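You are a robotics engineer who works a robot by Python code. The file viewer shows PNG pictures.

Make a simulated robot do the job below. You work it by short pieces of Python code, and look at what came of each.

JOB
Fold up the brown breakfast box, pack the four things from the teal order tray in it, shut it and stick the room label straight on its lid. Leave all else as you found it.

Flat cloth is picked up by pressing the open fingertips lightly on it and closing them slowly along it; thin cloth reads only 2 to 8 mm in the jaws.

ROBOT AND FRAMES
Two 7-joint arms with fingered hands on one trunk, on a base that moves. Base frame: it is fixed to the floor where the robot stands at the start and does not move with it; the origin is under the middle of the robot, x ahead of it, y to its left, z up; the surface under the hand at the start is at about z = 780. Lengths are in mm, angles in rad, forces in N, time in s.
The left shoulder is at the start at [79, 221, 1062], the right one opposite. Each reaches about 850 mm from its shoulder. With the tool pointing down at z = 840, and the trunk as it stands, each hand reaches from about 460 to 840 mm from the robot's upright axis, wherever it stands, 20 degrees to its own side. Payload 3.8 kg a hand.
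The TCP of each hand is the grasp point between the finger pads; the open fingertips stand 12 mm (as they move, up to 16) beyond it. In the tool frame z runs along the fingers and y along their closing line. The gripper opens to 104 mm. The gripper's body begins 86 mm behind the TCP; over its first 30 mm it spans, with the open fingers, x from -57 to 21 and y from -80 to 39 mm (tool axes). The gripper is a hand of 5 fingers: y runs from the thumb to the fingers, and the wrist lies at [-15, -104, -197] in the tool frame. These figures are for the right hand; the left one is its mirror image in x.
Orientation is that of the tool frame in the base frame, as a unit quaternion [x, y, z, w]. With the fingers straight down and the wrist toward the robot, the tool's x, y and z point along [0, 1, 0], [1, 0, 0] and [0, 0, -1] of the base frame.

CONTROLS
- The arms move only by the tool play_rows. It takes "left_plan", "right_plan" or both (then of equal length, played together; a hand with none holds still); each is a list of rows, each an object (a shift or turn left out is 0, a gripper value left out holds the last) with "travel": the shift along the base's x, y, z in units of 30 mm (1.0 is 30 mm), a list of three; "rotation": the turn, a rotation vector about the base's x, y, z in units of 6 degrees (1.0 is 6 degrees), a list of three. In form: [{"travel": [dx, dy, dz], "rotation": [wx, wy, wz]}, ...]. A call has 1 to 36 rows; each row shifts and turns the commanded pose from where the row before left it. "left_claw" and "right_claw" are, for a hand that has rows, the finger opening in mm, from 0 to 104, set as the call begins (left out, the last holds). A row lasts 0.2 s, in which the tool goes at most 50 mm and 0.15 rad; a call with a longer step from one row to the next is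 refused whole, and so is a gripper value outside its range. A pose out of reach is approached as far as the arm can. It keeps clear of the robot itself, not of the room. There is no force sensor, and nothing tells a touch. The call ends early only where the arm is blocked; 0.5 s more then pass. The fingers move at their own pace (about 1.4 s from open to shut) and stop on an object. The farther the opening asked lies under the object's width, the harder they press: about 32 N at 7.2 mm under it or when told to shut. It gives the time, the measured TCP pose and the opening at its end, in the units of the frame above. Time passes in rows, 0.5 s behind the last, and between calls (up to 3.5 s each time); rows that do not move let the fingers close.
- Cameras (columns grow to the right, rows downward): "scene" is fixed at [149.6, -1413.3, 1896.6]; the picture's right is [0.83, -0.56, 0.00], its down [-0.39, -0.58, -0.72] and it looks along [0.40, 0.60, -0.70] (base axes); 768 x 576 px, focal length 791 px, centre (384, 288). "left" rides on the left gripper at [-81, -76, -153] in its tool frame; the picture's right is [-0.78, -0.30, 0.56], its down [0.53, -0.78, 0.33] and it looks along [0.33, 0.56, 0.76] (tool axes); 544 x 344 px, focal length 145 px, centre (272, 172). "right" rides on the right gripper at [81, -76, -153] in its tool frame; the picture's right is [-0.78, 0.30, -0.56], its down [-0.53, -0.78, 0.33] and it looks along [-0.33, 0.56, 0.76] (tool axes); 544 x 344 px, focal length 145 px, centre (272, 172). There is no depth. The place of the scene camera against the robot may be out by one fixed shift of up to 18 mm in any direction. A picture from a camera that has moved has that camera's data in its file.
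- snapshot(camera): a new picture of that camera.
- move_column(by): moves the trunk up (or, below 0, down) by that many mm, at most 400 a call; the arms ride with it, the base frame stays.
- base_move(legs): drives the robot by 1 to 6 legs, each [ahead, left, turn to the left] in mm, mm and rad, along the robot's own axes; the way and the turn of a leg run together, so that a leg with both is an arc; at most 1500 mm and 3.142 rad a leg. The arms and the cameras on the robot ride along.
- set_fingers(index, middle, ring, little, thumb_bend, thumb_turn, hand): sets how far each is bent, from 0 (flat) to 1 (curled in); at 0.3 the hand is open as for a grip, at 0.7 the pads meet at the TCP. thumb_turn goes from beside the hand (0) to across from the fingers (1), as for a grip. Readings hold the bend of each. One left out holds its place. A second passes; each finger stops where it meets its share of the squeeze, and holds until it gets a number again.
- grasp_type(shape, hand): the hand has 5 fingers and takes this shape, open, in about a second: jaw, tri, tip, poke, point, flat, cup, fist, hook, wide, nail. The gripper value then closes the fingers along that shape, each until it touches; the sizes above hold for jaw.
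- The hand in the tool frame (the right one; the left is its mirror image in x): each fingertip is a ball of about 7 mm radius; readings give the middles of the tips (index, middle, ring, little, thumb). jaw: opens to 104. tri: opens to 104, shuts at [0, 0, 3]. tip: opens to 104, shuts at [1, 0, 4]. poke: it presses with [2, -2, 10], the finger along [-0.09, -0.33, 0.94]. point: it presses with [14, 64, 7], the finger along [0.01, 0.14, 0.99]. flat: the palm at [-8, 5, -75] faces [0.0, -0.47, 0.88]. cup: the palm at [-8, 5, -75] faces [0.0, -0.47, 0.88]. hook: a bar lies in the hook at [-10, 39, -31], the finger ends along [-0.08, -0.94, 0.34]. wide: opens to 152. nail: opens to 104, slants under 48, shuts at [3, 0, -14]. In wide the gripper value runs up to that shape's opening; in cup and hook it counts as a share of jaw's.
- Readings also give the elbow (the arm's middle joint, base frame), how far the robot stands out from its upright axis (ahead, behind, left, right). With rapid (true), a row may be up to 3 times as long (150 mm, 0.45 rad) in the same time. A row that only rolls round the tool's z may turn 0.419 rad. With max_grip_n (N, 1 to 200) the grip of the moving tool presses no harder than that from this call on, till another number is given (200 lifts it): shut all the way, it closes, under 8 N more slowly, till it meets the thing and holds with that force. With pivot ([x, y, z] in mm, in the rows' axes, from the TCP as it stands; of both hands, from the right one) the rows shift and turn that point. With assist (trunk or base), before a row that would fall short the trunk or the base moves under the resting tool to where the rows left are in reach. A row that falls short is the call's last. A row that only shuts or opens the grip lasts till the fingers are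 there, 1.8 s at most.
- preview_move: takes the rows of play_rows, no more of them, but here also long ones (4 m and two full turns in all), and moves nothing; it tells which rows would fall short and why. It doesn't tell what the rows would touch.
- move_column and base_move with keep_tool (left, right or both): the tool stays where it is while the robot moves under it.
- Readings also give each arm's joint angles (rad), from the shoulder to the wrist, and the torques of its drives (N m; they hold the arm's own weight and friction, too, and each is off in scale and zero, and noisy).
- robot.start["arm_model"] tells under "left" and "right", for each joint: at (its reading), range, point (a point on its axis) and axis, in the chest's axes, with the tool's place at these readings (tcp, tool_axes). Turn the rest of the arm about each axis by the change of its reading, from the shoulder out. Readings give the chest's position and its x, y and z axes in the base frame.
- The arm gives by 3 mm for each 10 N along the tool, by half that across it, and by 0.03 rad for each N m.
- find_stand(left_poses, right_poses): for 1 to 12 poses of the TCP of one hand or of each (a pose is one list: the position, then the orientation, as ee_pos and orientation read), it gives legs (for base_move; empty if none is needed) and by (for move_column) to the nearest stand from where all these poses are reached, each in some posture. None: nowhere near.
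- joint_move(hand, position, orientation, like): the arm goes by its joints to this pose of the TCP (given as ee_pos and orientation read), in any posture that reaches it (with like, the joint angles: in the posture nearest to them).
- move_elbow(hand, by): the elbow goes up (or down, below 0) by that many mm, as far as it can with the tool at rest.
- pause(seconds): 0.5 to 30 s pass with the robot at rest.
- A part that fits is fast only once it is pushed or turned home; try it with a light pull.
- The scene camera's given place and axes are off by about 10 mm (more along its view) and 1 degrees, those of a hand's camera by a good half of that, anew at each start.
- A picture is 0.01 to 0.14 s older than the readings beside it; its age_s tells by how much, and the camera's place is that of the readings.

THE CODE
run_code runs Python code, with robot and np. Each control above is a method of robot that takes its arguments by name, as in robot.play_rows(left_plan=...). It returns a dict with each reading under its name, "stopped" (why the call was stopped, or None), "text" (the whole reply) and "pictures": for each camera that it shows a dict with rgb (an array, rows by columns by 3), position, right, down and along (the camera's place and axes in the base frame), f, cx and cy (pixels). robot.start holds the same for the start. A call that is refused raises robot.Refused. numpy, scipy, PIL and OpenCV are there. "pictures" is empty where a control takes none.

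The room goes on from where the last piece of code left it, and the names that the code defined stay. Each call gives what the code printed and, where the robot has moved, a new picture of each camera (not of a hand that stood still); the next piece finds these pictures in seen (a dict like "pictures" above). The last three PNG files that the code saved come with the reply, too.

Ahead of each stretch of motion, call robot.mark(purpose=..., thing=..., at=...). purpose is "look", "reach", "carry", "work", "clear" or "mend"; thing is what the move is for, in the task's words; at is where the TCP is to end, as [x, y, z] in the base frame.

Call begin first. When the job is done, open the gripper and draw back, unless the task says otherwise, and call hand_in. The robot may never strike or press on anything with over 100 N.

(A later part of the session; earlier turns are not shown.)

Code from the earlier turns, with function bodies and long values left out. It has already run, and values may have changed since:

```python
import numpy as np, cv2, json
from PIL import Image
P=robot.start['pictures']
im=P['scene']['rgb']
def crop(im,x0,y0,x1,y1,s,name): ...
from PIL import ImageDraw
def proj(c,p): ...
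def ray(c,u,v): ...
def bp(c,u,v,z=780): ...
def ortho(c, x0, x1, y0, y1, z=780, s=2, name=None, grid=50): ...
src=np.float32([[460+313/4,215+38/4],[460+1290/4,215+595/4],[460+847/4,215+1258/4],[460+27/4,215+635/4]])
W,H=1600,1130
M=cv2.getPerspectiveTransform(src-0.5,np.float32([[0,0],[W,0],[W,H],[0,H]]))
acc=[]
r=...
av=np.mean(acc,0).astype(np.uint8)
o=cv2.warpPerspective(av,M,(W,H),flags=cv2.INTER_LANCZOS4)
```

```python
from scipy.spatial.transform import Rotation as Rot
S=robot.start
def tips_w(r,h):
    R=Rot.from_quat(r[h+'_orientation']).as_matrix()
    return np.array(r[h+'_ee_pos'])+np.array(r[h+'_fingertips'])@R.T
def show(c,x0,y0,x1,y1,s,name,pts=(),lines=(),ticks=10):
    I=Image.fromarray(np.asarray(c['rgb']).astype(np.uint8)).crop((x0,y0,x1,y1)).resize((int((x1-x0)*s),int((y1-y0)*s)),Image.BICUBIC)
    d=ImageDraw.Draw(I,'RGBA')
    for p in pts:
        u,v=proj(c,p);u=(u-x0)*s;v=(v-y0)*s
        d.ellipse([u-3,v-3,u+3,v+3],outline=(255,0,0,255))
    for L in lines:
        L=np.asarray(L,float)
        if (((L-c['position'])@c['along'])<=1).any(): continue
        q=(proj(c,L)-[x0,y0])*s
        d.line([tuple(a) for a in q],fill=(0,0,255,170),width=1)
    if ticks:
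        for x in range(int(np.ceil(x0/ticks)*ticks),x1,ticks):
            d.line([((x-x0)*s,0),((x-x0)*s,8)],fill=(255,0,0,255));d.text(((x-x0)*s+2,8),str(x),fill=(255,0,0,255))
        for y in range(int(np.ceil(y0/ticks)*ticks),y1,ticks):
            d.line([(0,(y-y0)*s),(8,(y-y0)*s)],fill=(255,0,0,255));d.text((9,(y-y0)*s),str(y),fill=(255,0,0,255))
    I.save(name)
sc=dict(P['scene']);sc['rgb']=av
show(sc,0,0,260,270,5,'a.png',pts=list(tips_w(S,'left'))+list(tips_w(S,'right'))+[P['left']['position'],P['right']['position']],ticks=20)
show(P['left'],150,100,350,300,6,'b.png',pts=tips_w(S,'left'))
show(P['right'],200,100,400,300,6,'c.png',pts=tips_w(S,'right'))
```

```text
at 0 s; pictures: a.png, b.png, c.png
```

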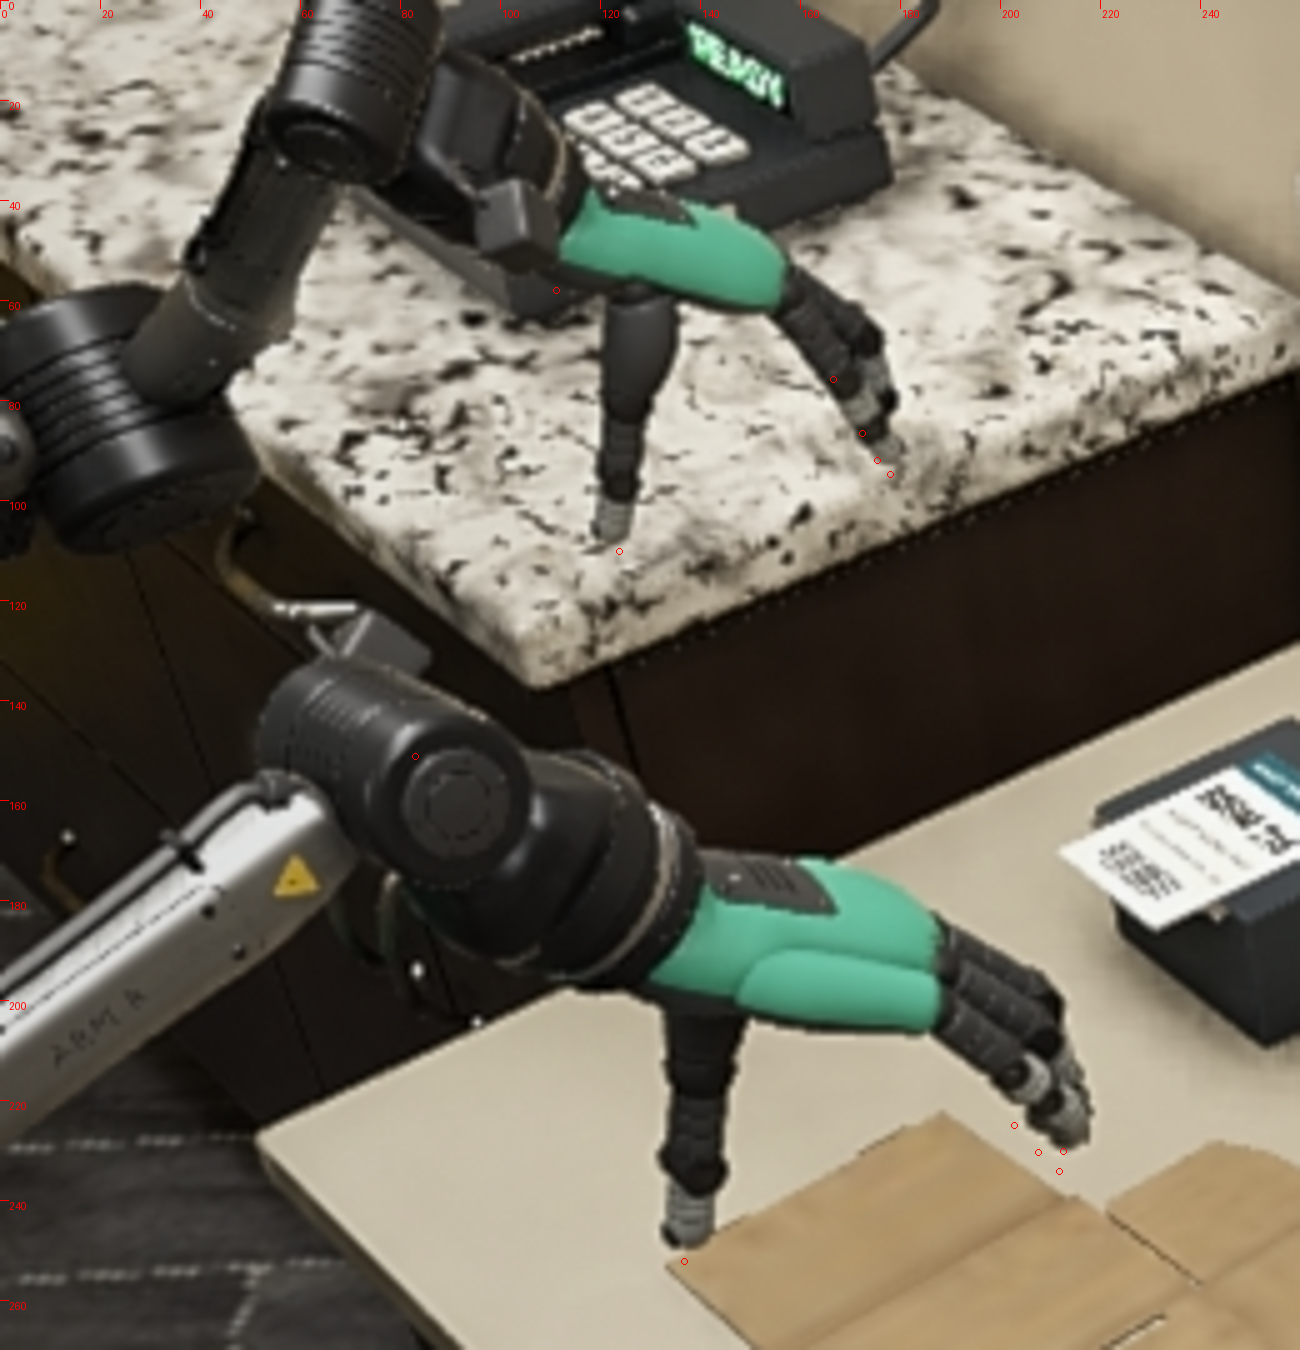

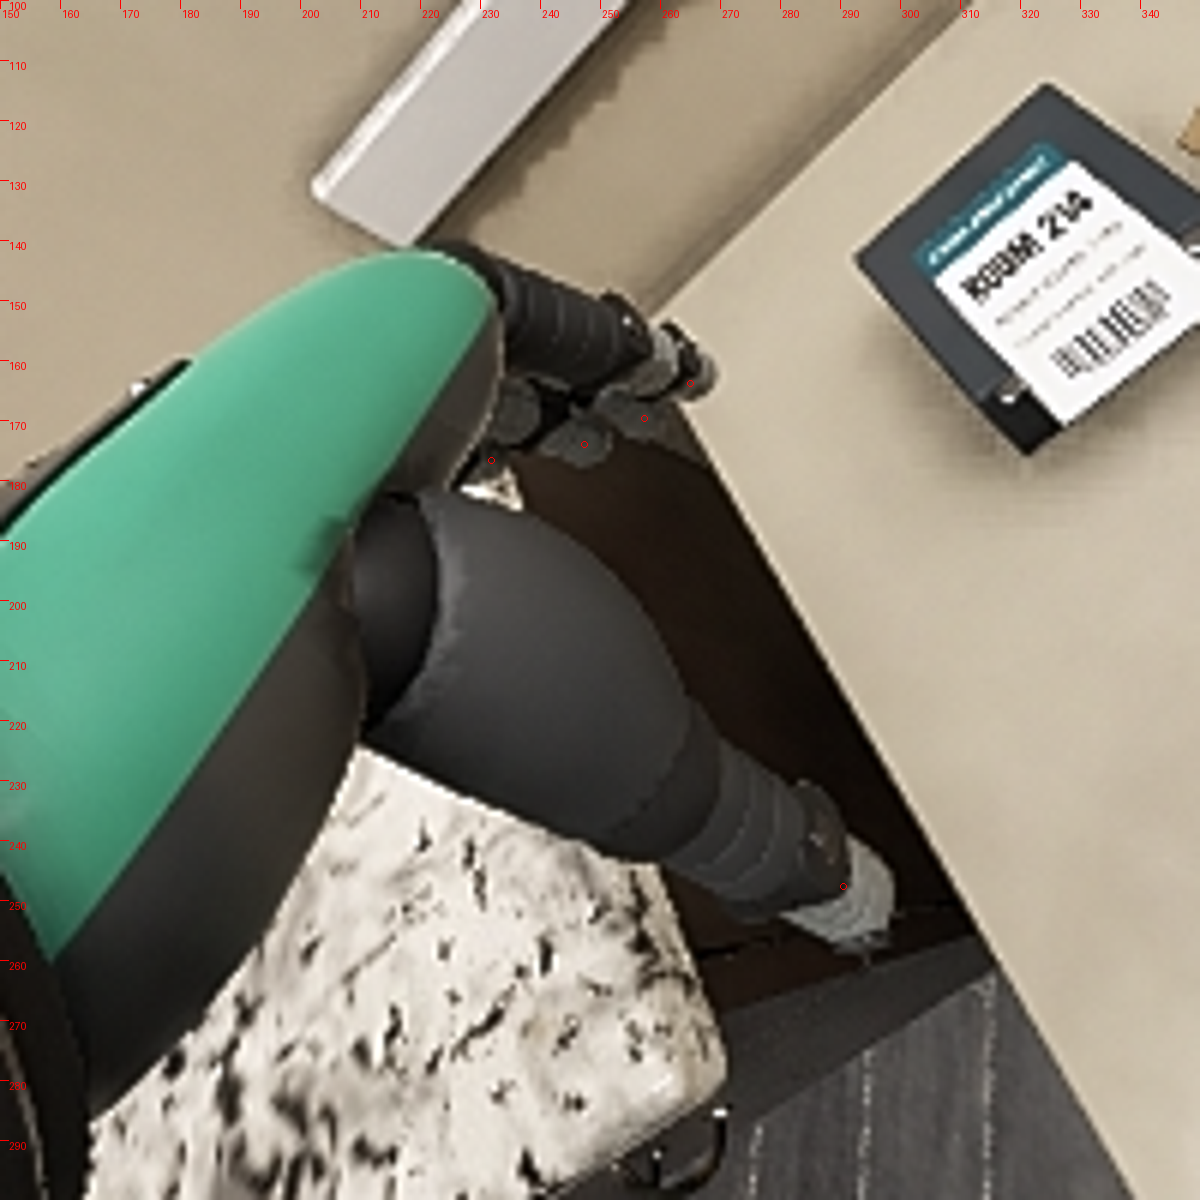

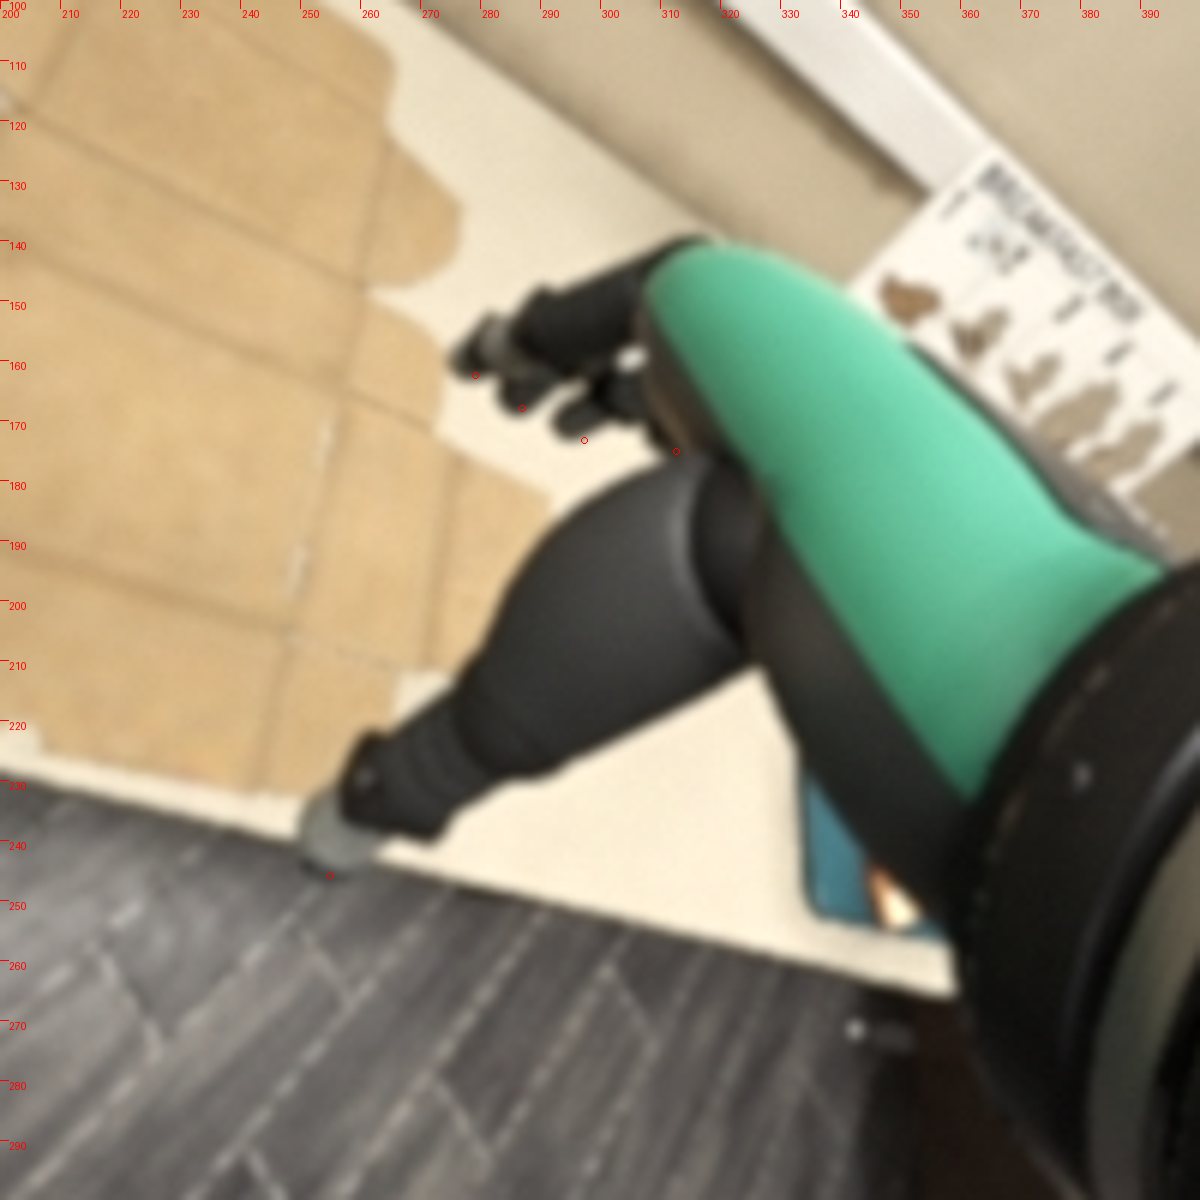

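```python
from scipy.optimize import least_squares
AM=S['arm_model']
def fk_chest(h,q,full=False):
    m=AM[h];R=np.eye(3);t=np.zeros(3);pts=[]
    for i in range(7):
        a=np.array(m['axis'][i]);a=a/np.linalg.norm(a);p=np.array(m['point'][i])
        pts.append(R@p+t)
        Ri=Rot.from_rotvec(a*(q[i]-m['at'][i])).as_matrix()
        t=R@(p-Ri@p)+t;R=R@Ri
    T=np.array(m['tool_axes']).T
    if full: return R@np.array(m['tcp'])+t,R@T,pts
    return R@np.array(m['tcp'])+t,R@T
def chest(r): return np.array(r['chest position']),np.array(r['chest axes']).T
for h in ('left','right'):
    cp,cR=chest(S);p,R=fk_chest(h,S[h+'_joint angles']);print(cp+cR@p,(cR@R).round(3))
show(P['left'],330,0,544,190,6,'a.png')
show(P['left'],350,130,544,300,6,'b.png')
show(P['right'],60,70,300,240,6,'c.png')
```

```text
[ 554.82808714   53.85635401 1035.23287274] [[-0.001  1.     0.   ]
 [ 1.     0.001  0.002]
 [ 0.002  0.    -1.   ]]
[ 408.58703501 -412.31508781 1060.95021328] [[-0.     1.     0.001]
 [ 1.     0.     0.   ]
 [ 0.     0.001 -1.   ]]
at 0 s; pictures: a.png, b.png, c.png
```

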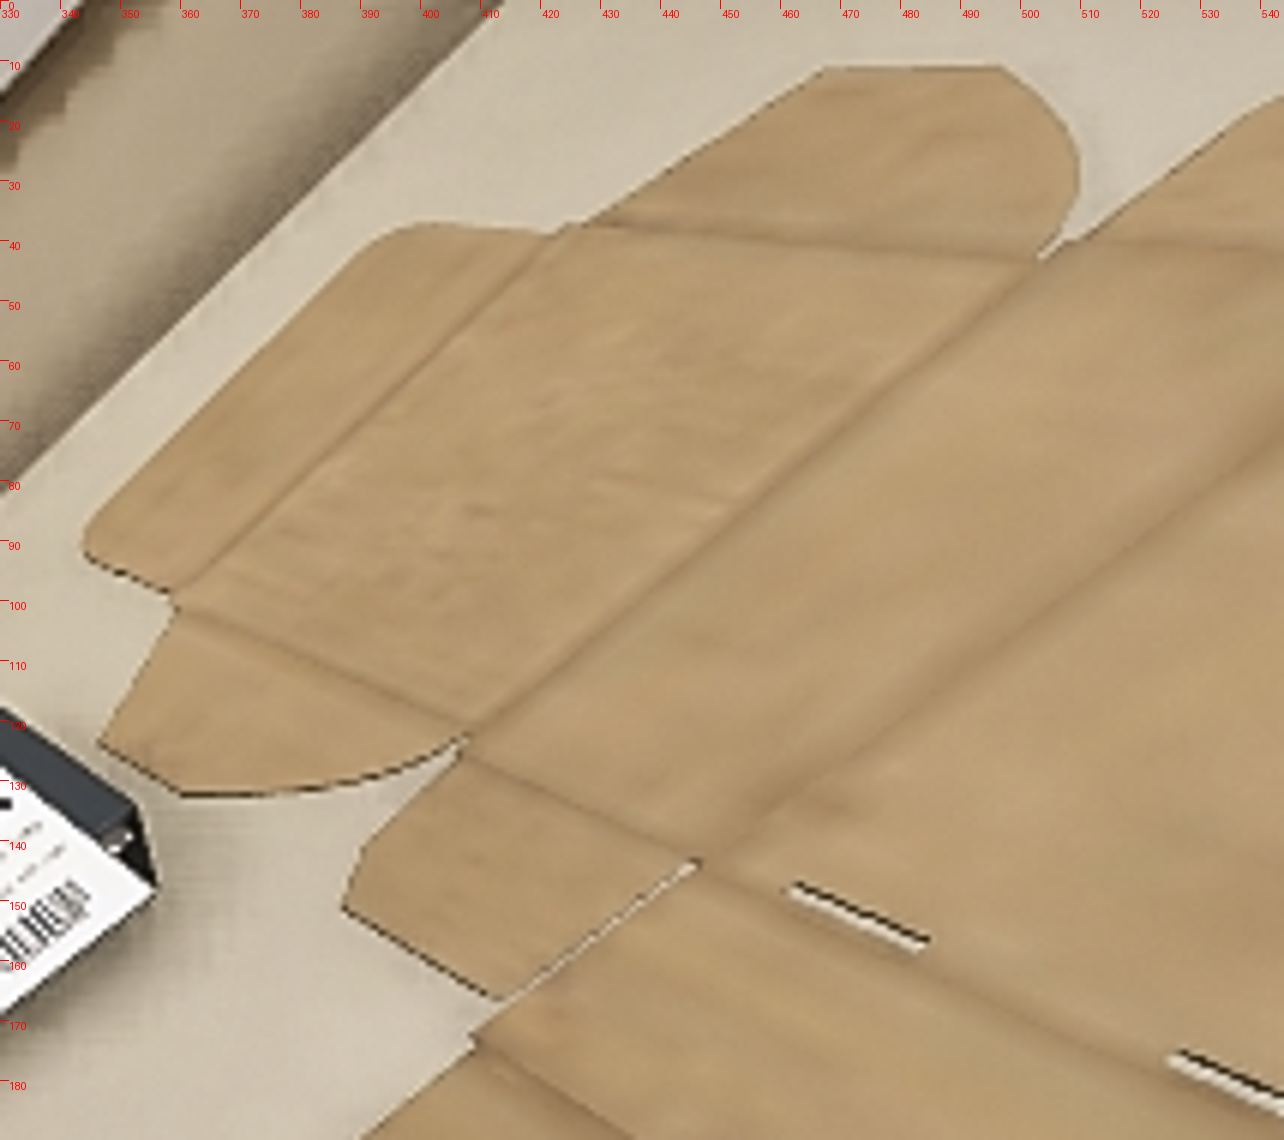

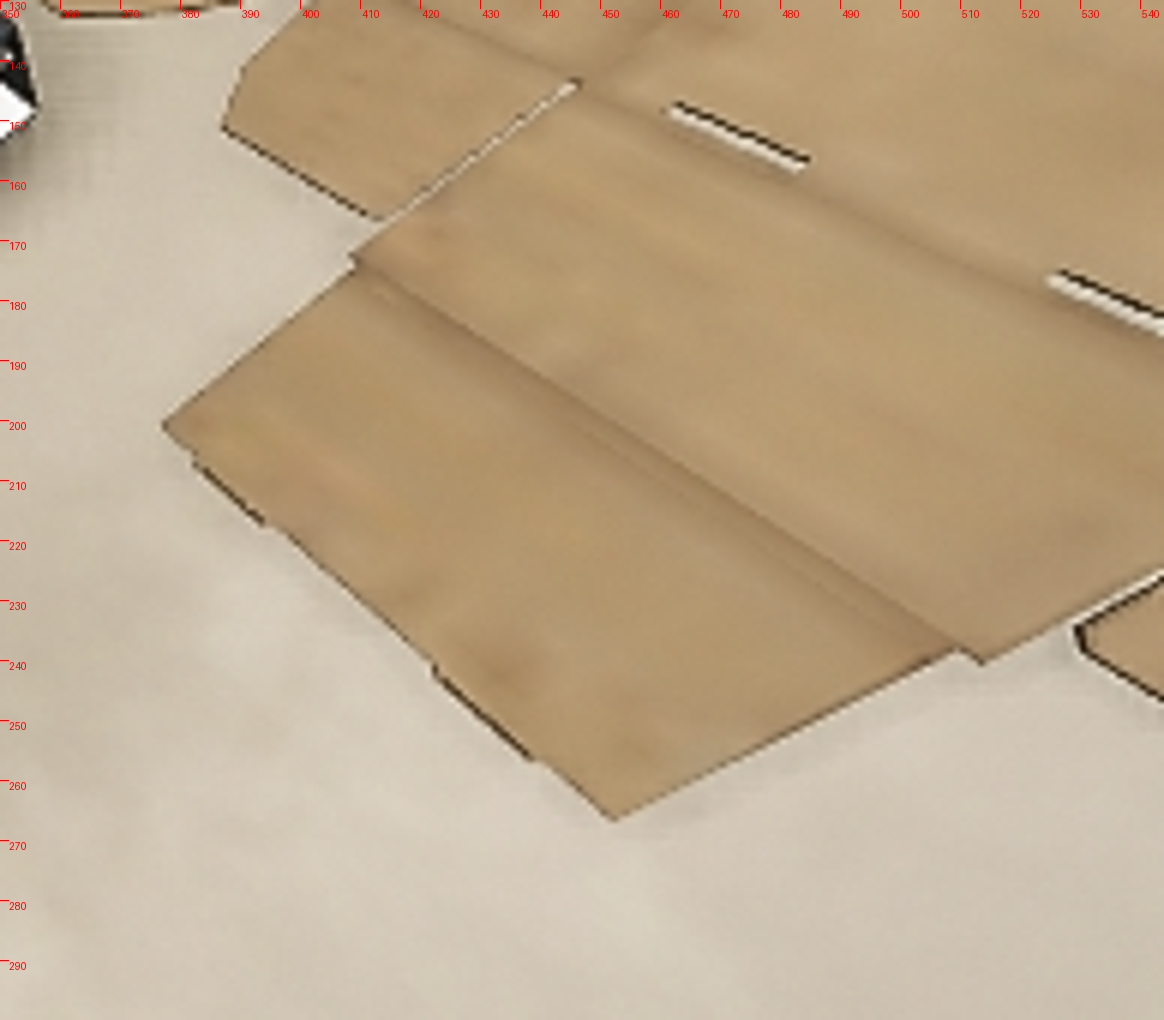

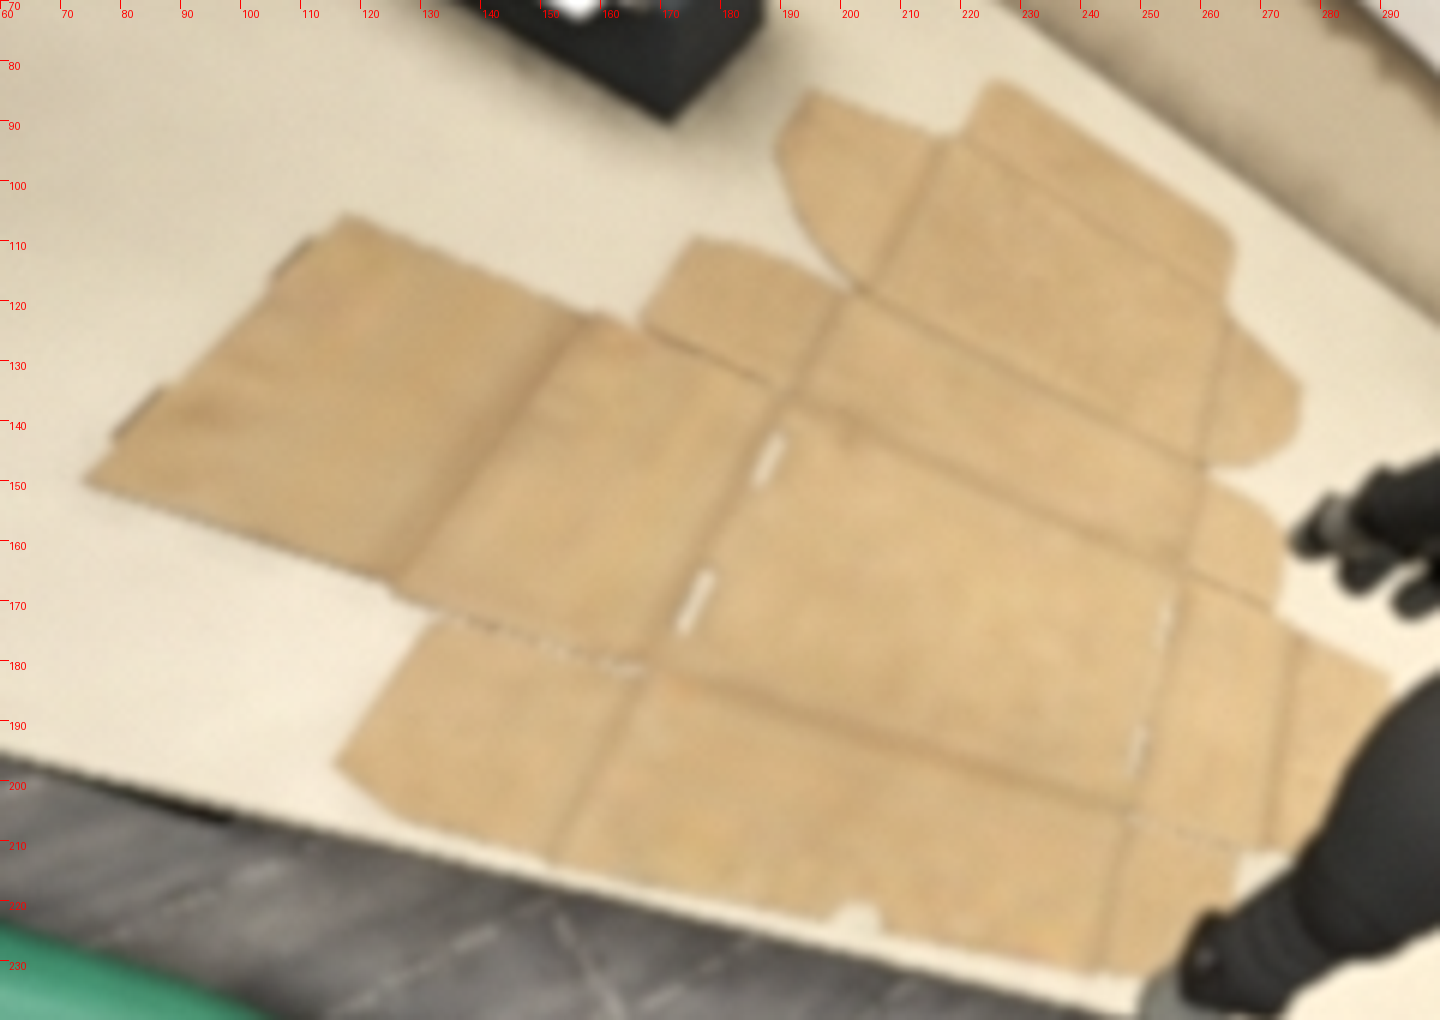

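```python
obs_scene=dict(LIf=(133.4,252.6),LIb=(188.8,222.2),LOf=(154.0,274.2),LOb=(215.2,239.2),slitBL=(239.8,256.8),slitFL=(177.0,294.4),slitFR=(251.4,357.0),slitBR=(314.4,313.0),
 slotLB=(226.8,267.2),slotLF=(194.2,286.8),slotRB=(298.0,321.8),slotRF=(265.0,344.2),earBL1=(221.2,241.6),earBL2=(243.8,228.0),dL1=(292.0,202.0),dL2=(275,212.2),dR1=(408.4,278.8),dR2=(391.2,291),
 nL=(270.6,239.6),nR=(342.8,289.6),RIb=(374.4,362.6),RIf=(316.6,406.6),ROb=(344.2,336),ROf=(281,381.6),earFL2=(130.6,293.4),tR=(392.6,252.6),tL=(326.6,210.8))
obs_left=dict(LIf=(452.3,266.8),LIb=(376.8,201.0),LOf=(513.5,240.7),LOb=(408.2,172.7),slitBL=(446.2,144.0),slotLB=(473.3,152.8),earBL1=(413.7,166.7),earBL2=(387.0,151.3),dL1=(346.3,124.0),dL2=(360.2,132.3),dR1=(467.7,11.3),dR2=(496.8,11.0),nL=(407.7,123.0),nR=(503.2,43.0),tR=(422,39),tL=(358.7,99))
obs_right=dict(LIf=(73.5,150.2),LIb=(117.8,105.0),LOf=(124.8,169.0),LOb=(160.2,121.7),slotLB=(188.0,146.5),slotLF=(176.0,170.3),slotRB=(253.8,173.7),slotRF=(249.3,195.3),slitFL=(167.2,181.7),earBL1=(166.3,123.5),earBL2=(175.7,109.3),dL1=(195.3,84.7),dL2=(189,94.2),dR1=(277.2,134.2),earFL2=(115.5,197.2),RIb=(292,183))
def camR(c): 
    M=np.array([c['right'],c['down'],c['along']]).T
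    u,_,vt=np.linalg.svd(M);return u@vt
def corr(c,x):
    R=camR(c);o=dict(c);o['position']=np.array(c['position'])+R@x[:3]
    R2=R@Rot.from_rotvec(x[3:6]).as_matrix();o['right'],o['down'],o['along']=R2.T
    return o
views=[('scene',P['scene'],obs_scene),('left',P['left'],obs_left),('right',P['right'],obs_right)]
tl,tr=tips_w(S,'left'),tips_w(S,'right')
known=[('scene',P['scene'],tr[4],(138,245.6),1.0),('scene',P['scene'],tl[4],(122.4,105.6),1.0),('scene',P['scene'],tl[0],(177,91.4),1.0),
 ('left',P['left'],tl[4],(291,249),2),('left',P['left'],tl[0],(265,162.3),1),('left',P['left'],tl[2],(246.7,173.3),1),
 ('right',P['right'],tr[4],(256,239),2),('right',P['right'],tr[0],(278.5,159),1),('right',P['right'],tr[1],(286.5,165),1),('right',P['right'],tr[2],(295.5,169.5),1)]
idx={'scene':0,'left':1,'right':2}
def BA(views,known,zprior=None):
    names=sorted({k for v in views for k in v[2] if sum(k in w[2] for w in views)>=2})
    X0=[]
    for n in names:
        v=[w for w in views if n in w[2]][0];X0.append(bp(v[1],*v[2][n]))
    x0=np.r_[np.zeros(18),np.ravel(X0)]
    def f(x):
        r=[];C=x[:18].reshape(3,6);X=dict(zip(names,x[18:].reshape(-1,3)))
        for k,c,o in views:
            cc=corr(c,C[idx[k]])
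            for n in o:
                if n in X: r+=list((proj(cc,X[n])-o[n])/0.5)
        for k,c,p,uv,s in known: r+=list((proj(corr(c,C[idx[k]]),p)-uv)/s)
        r+=list(C[0,:3]/12)+list(C[0,3:]/0.012)
        for i in(1,2): r+=list(C[i,:3]/4)+list(C[i,3:]/0.008)
        if zprior:
            zz=np.array([X[n][2] for n in zprior[0] if n in X]); r+=list((zz-zz.mean())/0.5); r.append((zz.mean()-zprior[1])/zprior[2])
        return np.array(r)
    s=least_squares(f,x0,loss='soft_l1',x_scale=np.r_[np.tile([1,1,1,.002,.002,.002],3),np.ones(len(x0)-18)])
    return s.x[:18].reshape(3,6),dict(zip(names,s.x[18:].reshape(-1,3))),s
flo=['slitBL','slitFL','slitFR','slitBR','slotLB','slotLF','slotRB','slotRF']
CAL,X,s=BA(views,known,(flo,782,5))
np.set_printoptions(precision=3,suppress=True,linewidth=160)
print(CAL,np.sqrt(np.mean(s.fun**2)))
for n in X: print(n,X[n].round(1))
```

```text
[[-4.036 10.547 -5.027 -0.002  0.003  0.006]
 [ 0.552  1.641  4.223  0.001 -0.002  0.003]
 [ 0.379  4.97  -8.395  0.     0.002  0.003]] 0.46753361296463836
LIb [542.5 -62.7 782.5]
LIf [404.  -90.7 782.6]
LOb [ 566.8 -146.9  780.8]
LOf [ 414.2 -176.7  781.8]
RIb [ 655.  -629.4  782.3]
dL1 [ 766.2 -128.1  781.6]
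dL2 [ 716.7 -138.   780.4]
dR1 [ 836.7 -482.7  781.9]
dR2 [ 787.1 -492.4  781.9]
earBL1 [ 572.8 -161.7  781.8]
earBL2 [ 632.6 -148.8  781.7]
earFL2 [ 354.2 -204.9  783.4]
nL [ 663.6 -218.7  784.6]
nR [ 710.  -433.6  781.6]
slitBL [ 583.4 -229.6  782.8]
slitFL [ 429.5 -260.2  782.8]
slotLB [ 546.9 -242.5  782.7]
slotLF [ 466.5 -258.9  782.8]
slotRB [ 590.7 -460.6  782.6]
slotRF [ 510.5 -476.3  782.7]
tL [ 815.3 -198.2  780.5]
tR [ 855.6 -398.7  781.4]
at 0 s; pictures: none, as the robot has not moved
```

```python
def cam(k,c): return corr(c,CAL[idx[k]])
cs=cam('scene',sc)
W={n:bp(cs,*uv,782) for n,uv in obs_scene.items()}
C0=np.mean([W[n] for n in ('slotLB','slotLF','slotRB','slotRF')],0)
vv=(W['slotLB']+W['slotLF']+W['LIb']+W['LIf']-W['slotRB']-W['slotRF']-W['RIb']-W['RIf'])
TH=np.arctan2(-vv[0],vv[1]);print(C0,np.degrees(TH))
ZT=780.
class Frame:
    def __init__(s,x,y,th,z=ZT): s.o=np.array([x,y,z],float);s.th=th;s.R=Rot.from_euler('z',th).as_matrix()
    def w(s,p): return s.o+np.asarray(p,float)@s.R.T
    def l(s,p): return (np.asarray(p,float)-s.o)@s.R
B=Frame(C0[0],C0[1],TH); B0=B
for n in W: print(n,B.l(W[n]).round(1))
def orthoB(c,F,u0,u1,v0,v1,z=2,s=2,name=None,grid=50,lines=()):
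    Wd=int((v1-v0)*s);H=int((u1-u0)*s)
    jj,ii=np.meshgrid(np.arange(Wd),np.arange(H))
    pts=F.w(np.stack([u1-ii/s,v1-jj/s,np.full(ii.shape,z)],-1))
    uv=proj(c,pts).astype(np.float32);uv[((pts-c['position'])@c['along'])<=0]=-10
    o=cv2.remap(np.asarray(c['rgb']).astype(np.uint8),uv[...,0]-0.5,uv[...,1]-0.5,cv2.INTER_CUBIC)
    I=Image.fromarray(o);d=ImageDraw.Draw(I,'RGBA')
    if grid:
        for x in range(int(np.ceil(u0/grid)*grid),int(u1)+1,grid):
            d.line([(0,(u1-x)*s),(Wd,(u1-x)*s)],fill=(0,0,255,50));d.text((2,(u1-x)*s),str(x),fill=(255,0,0,255))
        for y in range(int(np.ceil(v0/grid)*grid),int(v1)+1,grid):
            d.line([((v1-y)*s,0),((v1-y)*s,H)],fill=(0,0,255,50));d.text(((v1-y)*s+2,2),str(y),fill=(255,0,0,255))
    if name:I.save(name)
    return I
orthoB(cs,B,-200,420,-310,310,s=2.2,name='a.png')
orthoB(cs,B,-220,500,-850,600,s=1,name='b.png')
```

```text
[ 528.969 -359.002  782.   ] 11.270542366678415
LIf [-69.3 288.7   2. ]
LIb [ 71.7 287.9   2. ]
LOf [-76.8 201.    2. ]
LOb [ 77.5 199.9   2. ]
slitBL [ 79.3 117.2   2. ]
slitFL [-78.2 118.1   2. ]
slitFR [ -78.  -117.4    2. ]
slitBR [  78.9 -116.7    2. ]
slotLB [ 40.5 111.    2. ]
slotLF [-41.2 111.4   2. ]
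slotRB [  41.  -111.6    2. ]
slotRF [ -40.3 -110.9    2. ]
earBL1 [ 81.7 184.3   2. ]
earBL2 [143.8 185.4   2. ]
dL1 [277.3 179.6   2. ]
dL2 [226.7 178.9   2. ]
dR1 [ 277.2 -181.7    2. ]
dR2 [ 227.3 -181.3    2. ]
nL [159.8 113.6   2. ]
nR [ 162.4 -109.     2. ]
RIb [  71.1 -289.5    2. ]
RIf [ -70.2 -288.2    2. ]
ROb [  77.8 -202.1    2. ]
ROf [ -77.5 -201.1    2. ]
earFL2 [-141.3  187.     2. ]
tR [ 312.4 -103.1    2. ]
tL [310.5 100.    2. ]
at 0 s; pictures: a.png, b.png
```

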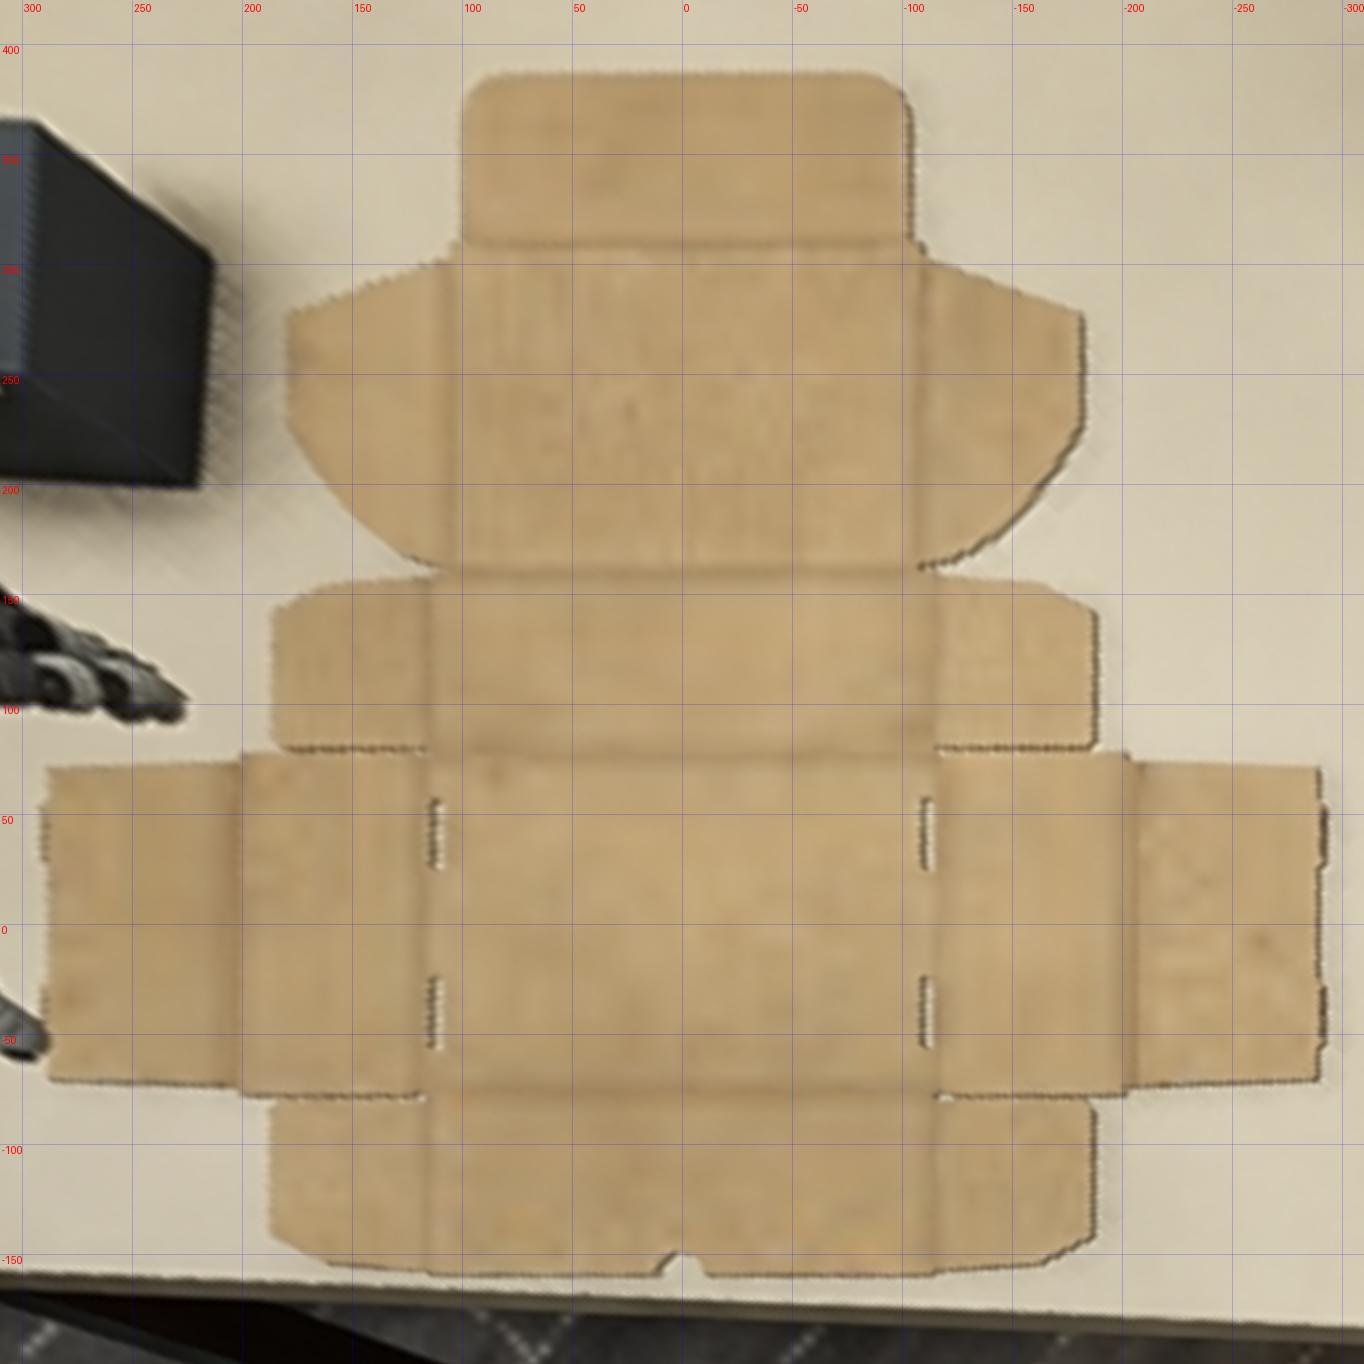

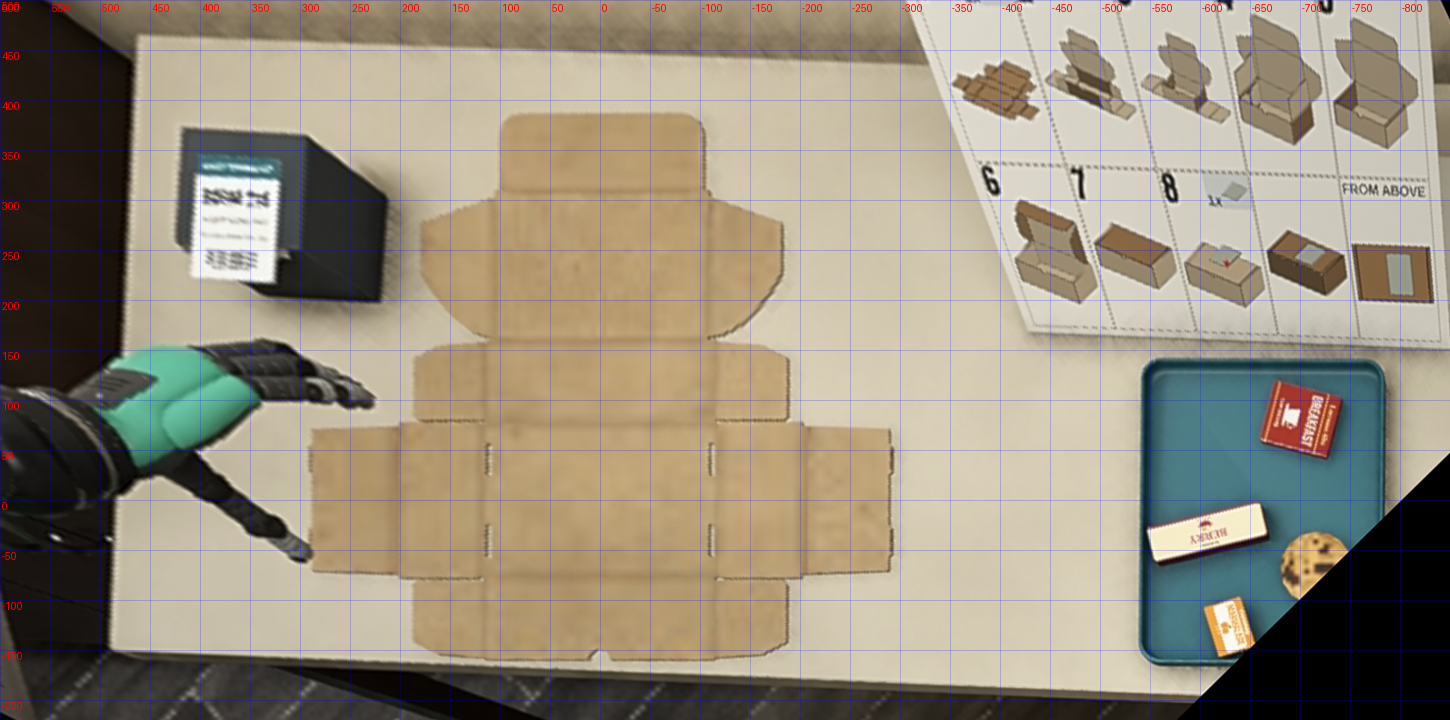

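```python
# table edge
e=[bp(cs,*uv,780) for uv in [(51.5,227.5),(115,292.5),(200,378),(240,418)]]
print([B.l(p).round(1) for p in e])
e1=B.w([-158,310,0]);e2=B.w([-183,-310,0])
ths=np.arctan2(-(e1-e2)[0],(e1-e2)[1]);o=(e1+e2)/2
T=Frame(o[0],o[1],ths);print('T',T.o,np.degrees(T.th),T.l(B.o),T.l([0,0,780]))
R0=np.array([[0,1,0],[1,0,0],[0,0,-1.]])
def ori(F,yaw,pitch=0,roll=0):
    return F.R@Rot.from_euler('z',yaw,degrees=True).as_matrix()@Rot.from_euler('y',-pitch,degrees=True).as_matrix()@Rot.from_euler('x',roll,degrees=True).as_matrix()@R0
def rodr(a,t):
    K=np.array([[0,-a[2],a[1]],[a[2],0,-a[0]],[-a[1],a[0],0]]);return np.eye(3)+np.sin(t)*K+(1-np.cos(t))*K@K
_AX={h:np.array([np.array(a)/np.linalg.norm(a) for a in AM[h]['axis']]) for h in AM}
_PT={h:np.array(AM[h]['point'],float) for h in AM}
def fkj(h,q):
    m=AM[h];R=np.eye(3);t=np.zeros(3);pts=[];ax=[]
    for i in range(7):
        a=_AX[h][i];p=_PT[h][i];pts.append(R@p+t);ax.append(R@a)
        Ri=rodr(a,q[i]-m['at'][i]);t=R@(p-Ri@p)+t;R=R@Ri
    pe=R@np.array(m['tcp'])+t;pts=np.array(pts);ax=np.array(ax)
    J=np.vstack([np.cross(ax,pe-pts).T/300,ax.T])
    return pe,R@np.array(m['tool_axes']).T,J,pts
def ik(h,p,R,q0,ch,it=60):
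    cp,cR=ch;pc=cR.T@(p-cp);Rc=cR.T@R;rg=np.array(AM[h]['range']);mid=rg.mean(1);hw=(rg[:,1]-rg[:,0])/2
    q=np.array(q0,float)
    for k in range(it):
        pe,Re,J,pts=fkj(h,q);er=np.r_[(pc-pe)/300,Rot.from_matrix(Rc@Re.T).as_rotvec()]
        Jp=J.T@np.linalg.inv(J@J.T+1e-3*np.eye(6));g=-((q-mid)/hw)**5/hw*(0.5 if k<it-8 else 0)
        dq=Jp@er+(np.eye(7)-Jp@J)@g;n=np.abs(dq).max()
        q=np.clip(q+dq*min(1,0.4/max(n,1e-9)),rg[:,0],rg[:,1])
    pe,Re,J,pts=fkj(h,q);err=np.linalg.norm(pc-pe)+300*np.linalg.norm(Rot.from_matrix(Rc@Re.T).as_rotvec())
    return q,err,np.minimum(q-rg[:,0],rg[:,1]-q),cp+pts@cR.T
def chest_at(u,v,dz,yaw=0):
    cp,cR=chest(S);Rz=Rot.from_euler('z',T.th+np.radians(yaw)).as_matrix();o=T.w([u,v,0]);o[2]=dz
    return o+Rz@cp,Rz@cR
def tp(F,p,R,off): return F.w(p)-R@np.asarray(off,float)
flat=np.array([-8,107,-19.])
keys=[('left','hold0',[205,40,12],(-70,0),[0,0,0]),('left','hold1',[82,40,12],(-70,0),[0,0,0]),('left','pinchF',[-30,20,50],(-10,0),[0,0,0]),
('right','frontlift',[-95,-50,-20],(45,18),flat),('right','frontover',[20,-50,50],(45,0),flat),
('right','backins',[180,-70,9],(80,16),flat),('right','backover',[90,-70,60],(80,10),flat),
('right','sidelift',[-15,-190,-20],(40,10),flat),('right','sidetop',[47,-90,160],(90,0),[0,59,3]),('right','sidepinch',[47,-114,35],(90,0),[0,0,0]),
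('left','holdR',[47,70,12],(-20,0),[0,0,0])]
qs={'left':[0.6,0.7,-0.5,1.6,1.0,-1.2,0.3],'right':[0.6,0.7,-0.5,1.6,1.0,-1.2,0.3]}
for u,dz in[(-520,0),(-520,150),(-580,150)]:
    print(u,dz)
    for h,n,p,a,off in keys:
        R=ori(T,*a);q,er,mg,pts=ik(h,tp(T,p,R,off),R,S[h+'_joint angles'],chest_at(u,0,dz))
        print('  ',h,n,round(er,1),q.round(2),mg.min().round(2),mg.argmin(),T.l(pts[3]).round())
```

```text
[array([-147.8,  490.7,    0. ]), array([-161. ,  213.7,    0. ]), array([-173.3,  -88.6,    0. ]), array([-178. , -210.6,    0. ])]
T [ 361.757 -392.325  780.   ] 8.96147957765273 [170.362   6.869   0.   ] [-296.229  443.887    0.   ]
-520 0
   left hold0 15.0 [ 1.66 -0.08 -0.91  0.11  1.48 -1.2  -1.2 ] 0.08 3 [-153.  174.  254.]
   left hold1 0.0 [ 1.32  0.51 -1.05  1.4   1.41 -1.17 -0.53] 0.84 5 [-199.  342.  168.]
   left pinchF 0.0 [ 1.6   0.66 -1.47  2.12  0.79 -1.45  1.3 ] 0.39 3 [-197.  375.  231.]
   right frontlift 0.0 [ 0.93  1.42 -1.54  2.48 -0.15 -0.44  1.14] 0.04 3 [-395. -506.  226.]
   right frontover 0.0 [ 0.96  1.05 -0.83  2.25  1.09 -1.15  0.25] 0.26 3 [-319. -464.  171.]
   right backins 0.0 [ 1.33  0.35 -0.7   0.54  1.7  -1.37 -1.52] 0.5 3 [-182. -304.  171.]
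   right backover 0.0 [ 1.16  0.79 -0.82  1.41  1.78 -1.27 -1.04] 0.74 5 [-254. -414.  162.]
   right sidelift 0.0 [ 0.86  1.64 -1.21  2.25  1.17 -0.27  0.05] 0.26 3 [-428. -515.  281.]
   right sidetop 0.0 [ 1.68  0.77 -1.14  1.41  1.94 -1.49 -0.91] 0.51 5 [-213. -406.  263.]
   right sidepinch 0.0 [ 1.37  0.69 -1.06  1.44  1.73 -1.34 -0.96] 0.66 5 [-217. -388.  192.]
   left holdR 0.0 [ 1.26  0.7  -1.14  1.88  0.76 -1.25  0.74] 0.63 3 [-231.  389.  165.]
-520 150
   left hold0 74.4 [ 1.31  0.05 -0.99  0.43  1.47 -1.01 -1.17] 0.4 3 [-177.  211.  304.]
   left hold1 0.0 [ 1.1   0.39 -1.03  1.14  1.33 -0.97 -0.78] 0.79 1 [-220.  308.  260.]
   left pinchF 0.0 [ 0.95  0.57 -1.23  1.95  0.29 -1.33  1.09] 0.57 3 [-263.  354.  240.]
   right frontlift 0.0 [ 0.65  1.11 -1.51  2.   -0.85 -0.34  1.65] 0.52 3 [-378. -470.  289.]
   right frontover 0.0 [ 0.72  0.97 -0.98  2.04  0.81 -0.85  0.18] 0.48 3 [-341. -448.  274.]
   right backins 61.3 [ 1.31  0.14 -0.76  0.03  1.8  -1.28 -1.95] 0.0 3 [-176. -243.  308.]
   right backover 0.0 [ 0.97  0.63 -0.81  1.13  1.72 -1.14 -1.34] 0.86 5 [-261. -377.  260.]
   right sidelift 0.0 [ 0.81  1.31 -1.45  1.86  0.1  -0.06  0.92] 0.65 3 [-382. -496.  345.]
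   right sidetop 0.0 [ 1.32  0.75 -1.04  1.42  1.74 -1.34 -1.05] 0.66 5 [-231. -402.  334.]
   right sidepinch 0.0 [ 1.12  0.57 -1.02  1.23  1.59 -1.2  -1.19] 0.81 5 [-233. -358.  276.]
   left holdR 0.0 [ 0.92  0.58 -1.07  1.65  0.48 -1.    0.66] 0.86 3 [-270.  360.  239.]
-580 150
   left hold0 152.5 [ 1.42 -0.13 -0.94  0.04  1.49 -1.02 -1.38] 0.0 3 [-230.  158.  338.]
   left hold1 0.0 [ 1.26  0.15 -1.    0.61  1.45 -0.99 -1.07] 0.55 1 [-244.  239.  292.]
   left pinchF 0.0 [ 1.03  0.49 -1.2   1.74  0.37 -1.24  1.  ] 0.77 5 [-302.  334.  249.]
   right frontlift 0.0 [ 0.73  1.04 -1.45  1.87 -0.59 -0.23  1.46] 0.64 3 [-417. -458.  279.]
   right frontover 0.0 [ 0.79  0.82 -0.92  1.82  0.92 -0.89 -0.  ] 0.69 3 [-373. -419.  256.]
   right backins 122.4 [ 1.13  0.34 -0.77  0.58  1.74 -1.08 -1.66] 0.55 3 [-269. -299.  269.]
   right backover 0.0 [ 1.19  0.37 -0.76  0.61  1.66 -1.25 -1.55] 0.57 3 [-263. -309.  284.]
   right sidelift 0.0 [ 1.17  1.18 -1.76  1.69  1.24 -0.03 -0.1 ] 0.81 2 [-394. -481.  345.]
   right sidetop 0.0 [ 1.43  0.54 -1.05  1.03  1.73 -1.41 -1.21] 0.59 5 [-252. -351.  345.]
   right sidepinch 0.0 [ 1.25  0.34 -0.98  0.76  1.58 -1.27 -1.4 ] 0.73 3 [-252. -295.  294.]
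   left holdR 0.0 [ 1.03  0.46 -1.07  1.38  0.58 -0.93  0.52] 0.86 1 [-299.  327.  248.]
at 0 s; pictures: none, as the robot has not moved
```

```python
print('floor pts seen by right cam',bp(cam('right',P['right']),350,320,0).round(),bp(cam('right',P['right']),345,275,0).round())
LAST=S; LOG=[]
def base_to(F,u,v,yaw=0,**kw):
    x,y,hd=LAST['robot x, y, heading'];g=F.w([u,v,0]);t=F.th+np.radians(yaw)-hd
    d=Rot.from_euler('z',-hd).as_matrix()[:2,:2]@(g[:2]-[x,y])
    if abs(t)>1e-3:
        M=np.array([[np.sin(t),-(1-np.cos(t))],[1-np.cos(t),np.sin(t)]])/t;d=np.linalg.solve(M,d)
    return upd(robot.base_move(legs=[[float(d[0]),float(d[1]),float(t)]],**kw))
def upd(r):
    global LAST
    LAST=r;LOG.append({k:v for k,v in r.items() if k!='pictures'})
    if r['stopped']: print('STOPPED',r['stopped'])
    return r
robot.mark(purpose='reach',thing='brown breakfast box',at=[float(a) for a in T.w([195,45,250])])
r=base_to(T,-490,5)
print(r['text'])
```

```text
floor pts seen by right cam [  196. -2306.     0.] [  575. -2211.     0.]
time_s: 3.9
left_ee_pos: [419.9, -328.9, 1035.5]
left_orientation: [0.648, 0.761, 0.0, 0.0]
left_gripper_width: 103.6
left_shape: jaw
left_bend: [0.3, 0.3, 0.3, 0.3, 0.3, 0.97]
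left_fingertips: [[-6.2, 57.5, 2.3], [10.2, 58.6, 3.8], [27.7, 60.0, -0.3], [42.9, 57.4, -19.1], [-0.7, -58.4, 2.3]]
left_joint angles: [1.569, 0.332, -0.768, 1.784, 0.752, -2.011, 0.902]
left_joint torques: [17.76, 1.35, 2.63, 1.73, -0.62, 0.41, -0.13]
left_elbow: [185.6, -119.0, 1013.7]
right_ee_pos: [348.7, -812.1, 1061.5]
right_orientation: [0.649, 0.761, 0.0, 0.0]
right_gripper_width: 103.5
right_shape: jaw
right_bend: [0.3, 0.3, 0.3, 0.3, 0.3, 0.97]
right_fingertips: [[5.6, 58.0, 3.3], [-10.6, 59.0, 4.0], [-28.7, 59.0, -0.4], [-42.6, 56.9, -19.6], [0.1, -58.4, 1.5]]
right_joint angles: [1.101, 2.124, -0.449, 2.094, 1.974, -1.152, 0.253]
right_joint torques: [3.69, 5.64, 6.62, -3.88, -0.2, 0.94, 0.13]
right_elbow: [-54.8, -942.2, 1175.5]
trunk travel left (down, up): [-150.0, 306.0]
robot x, y, heading: [-118.9, -470.4, 0.161]
stands out: [631.0, 364.0, 369.0, 549.0]
chest position: [-80.2, -464.9, 1072.4]
chest axes: [[0.9578, 0.1541, -0.2427], [-0.1587, 0.9873, 0.0005], [0.2397, 0.0381, 0.9701]]
at 4 s; pictures: scene, right, left
```

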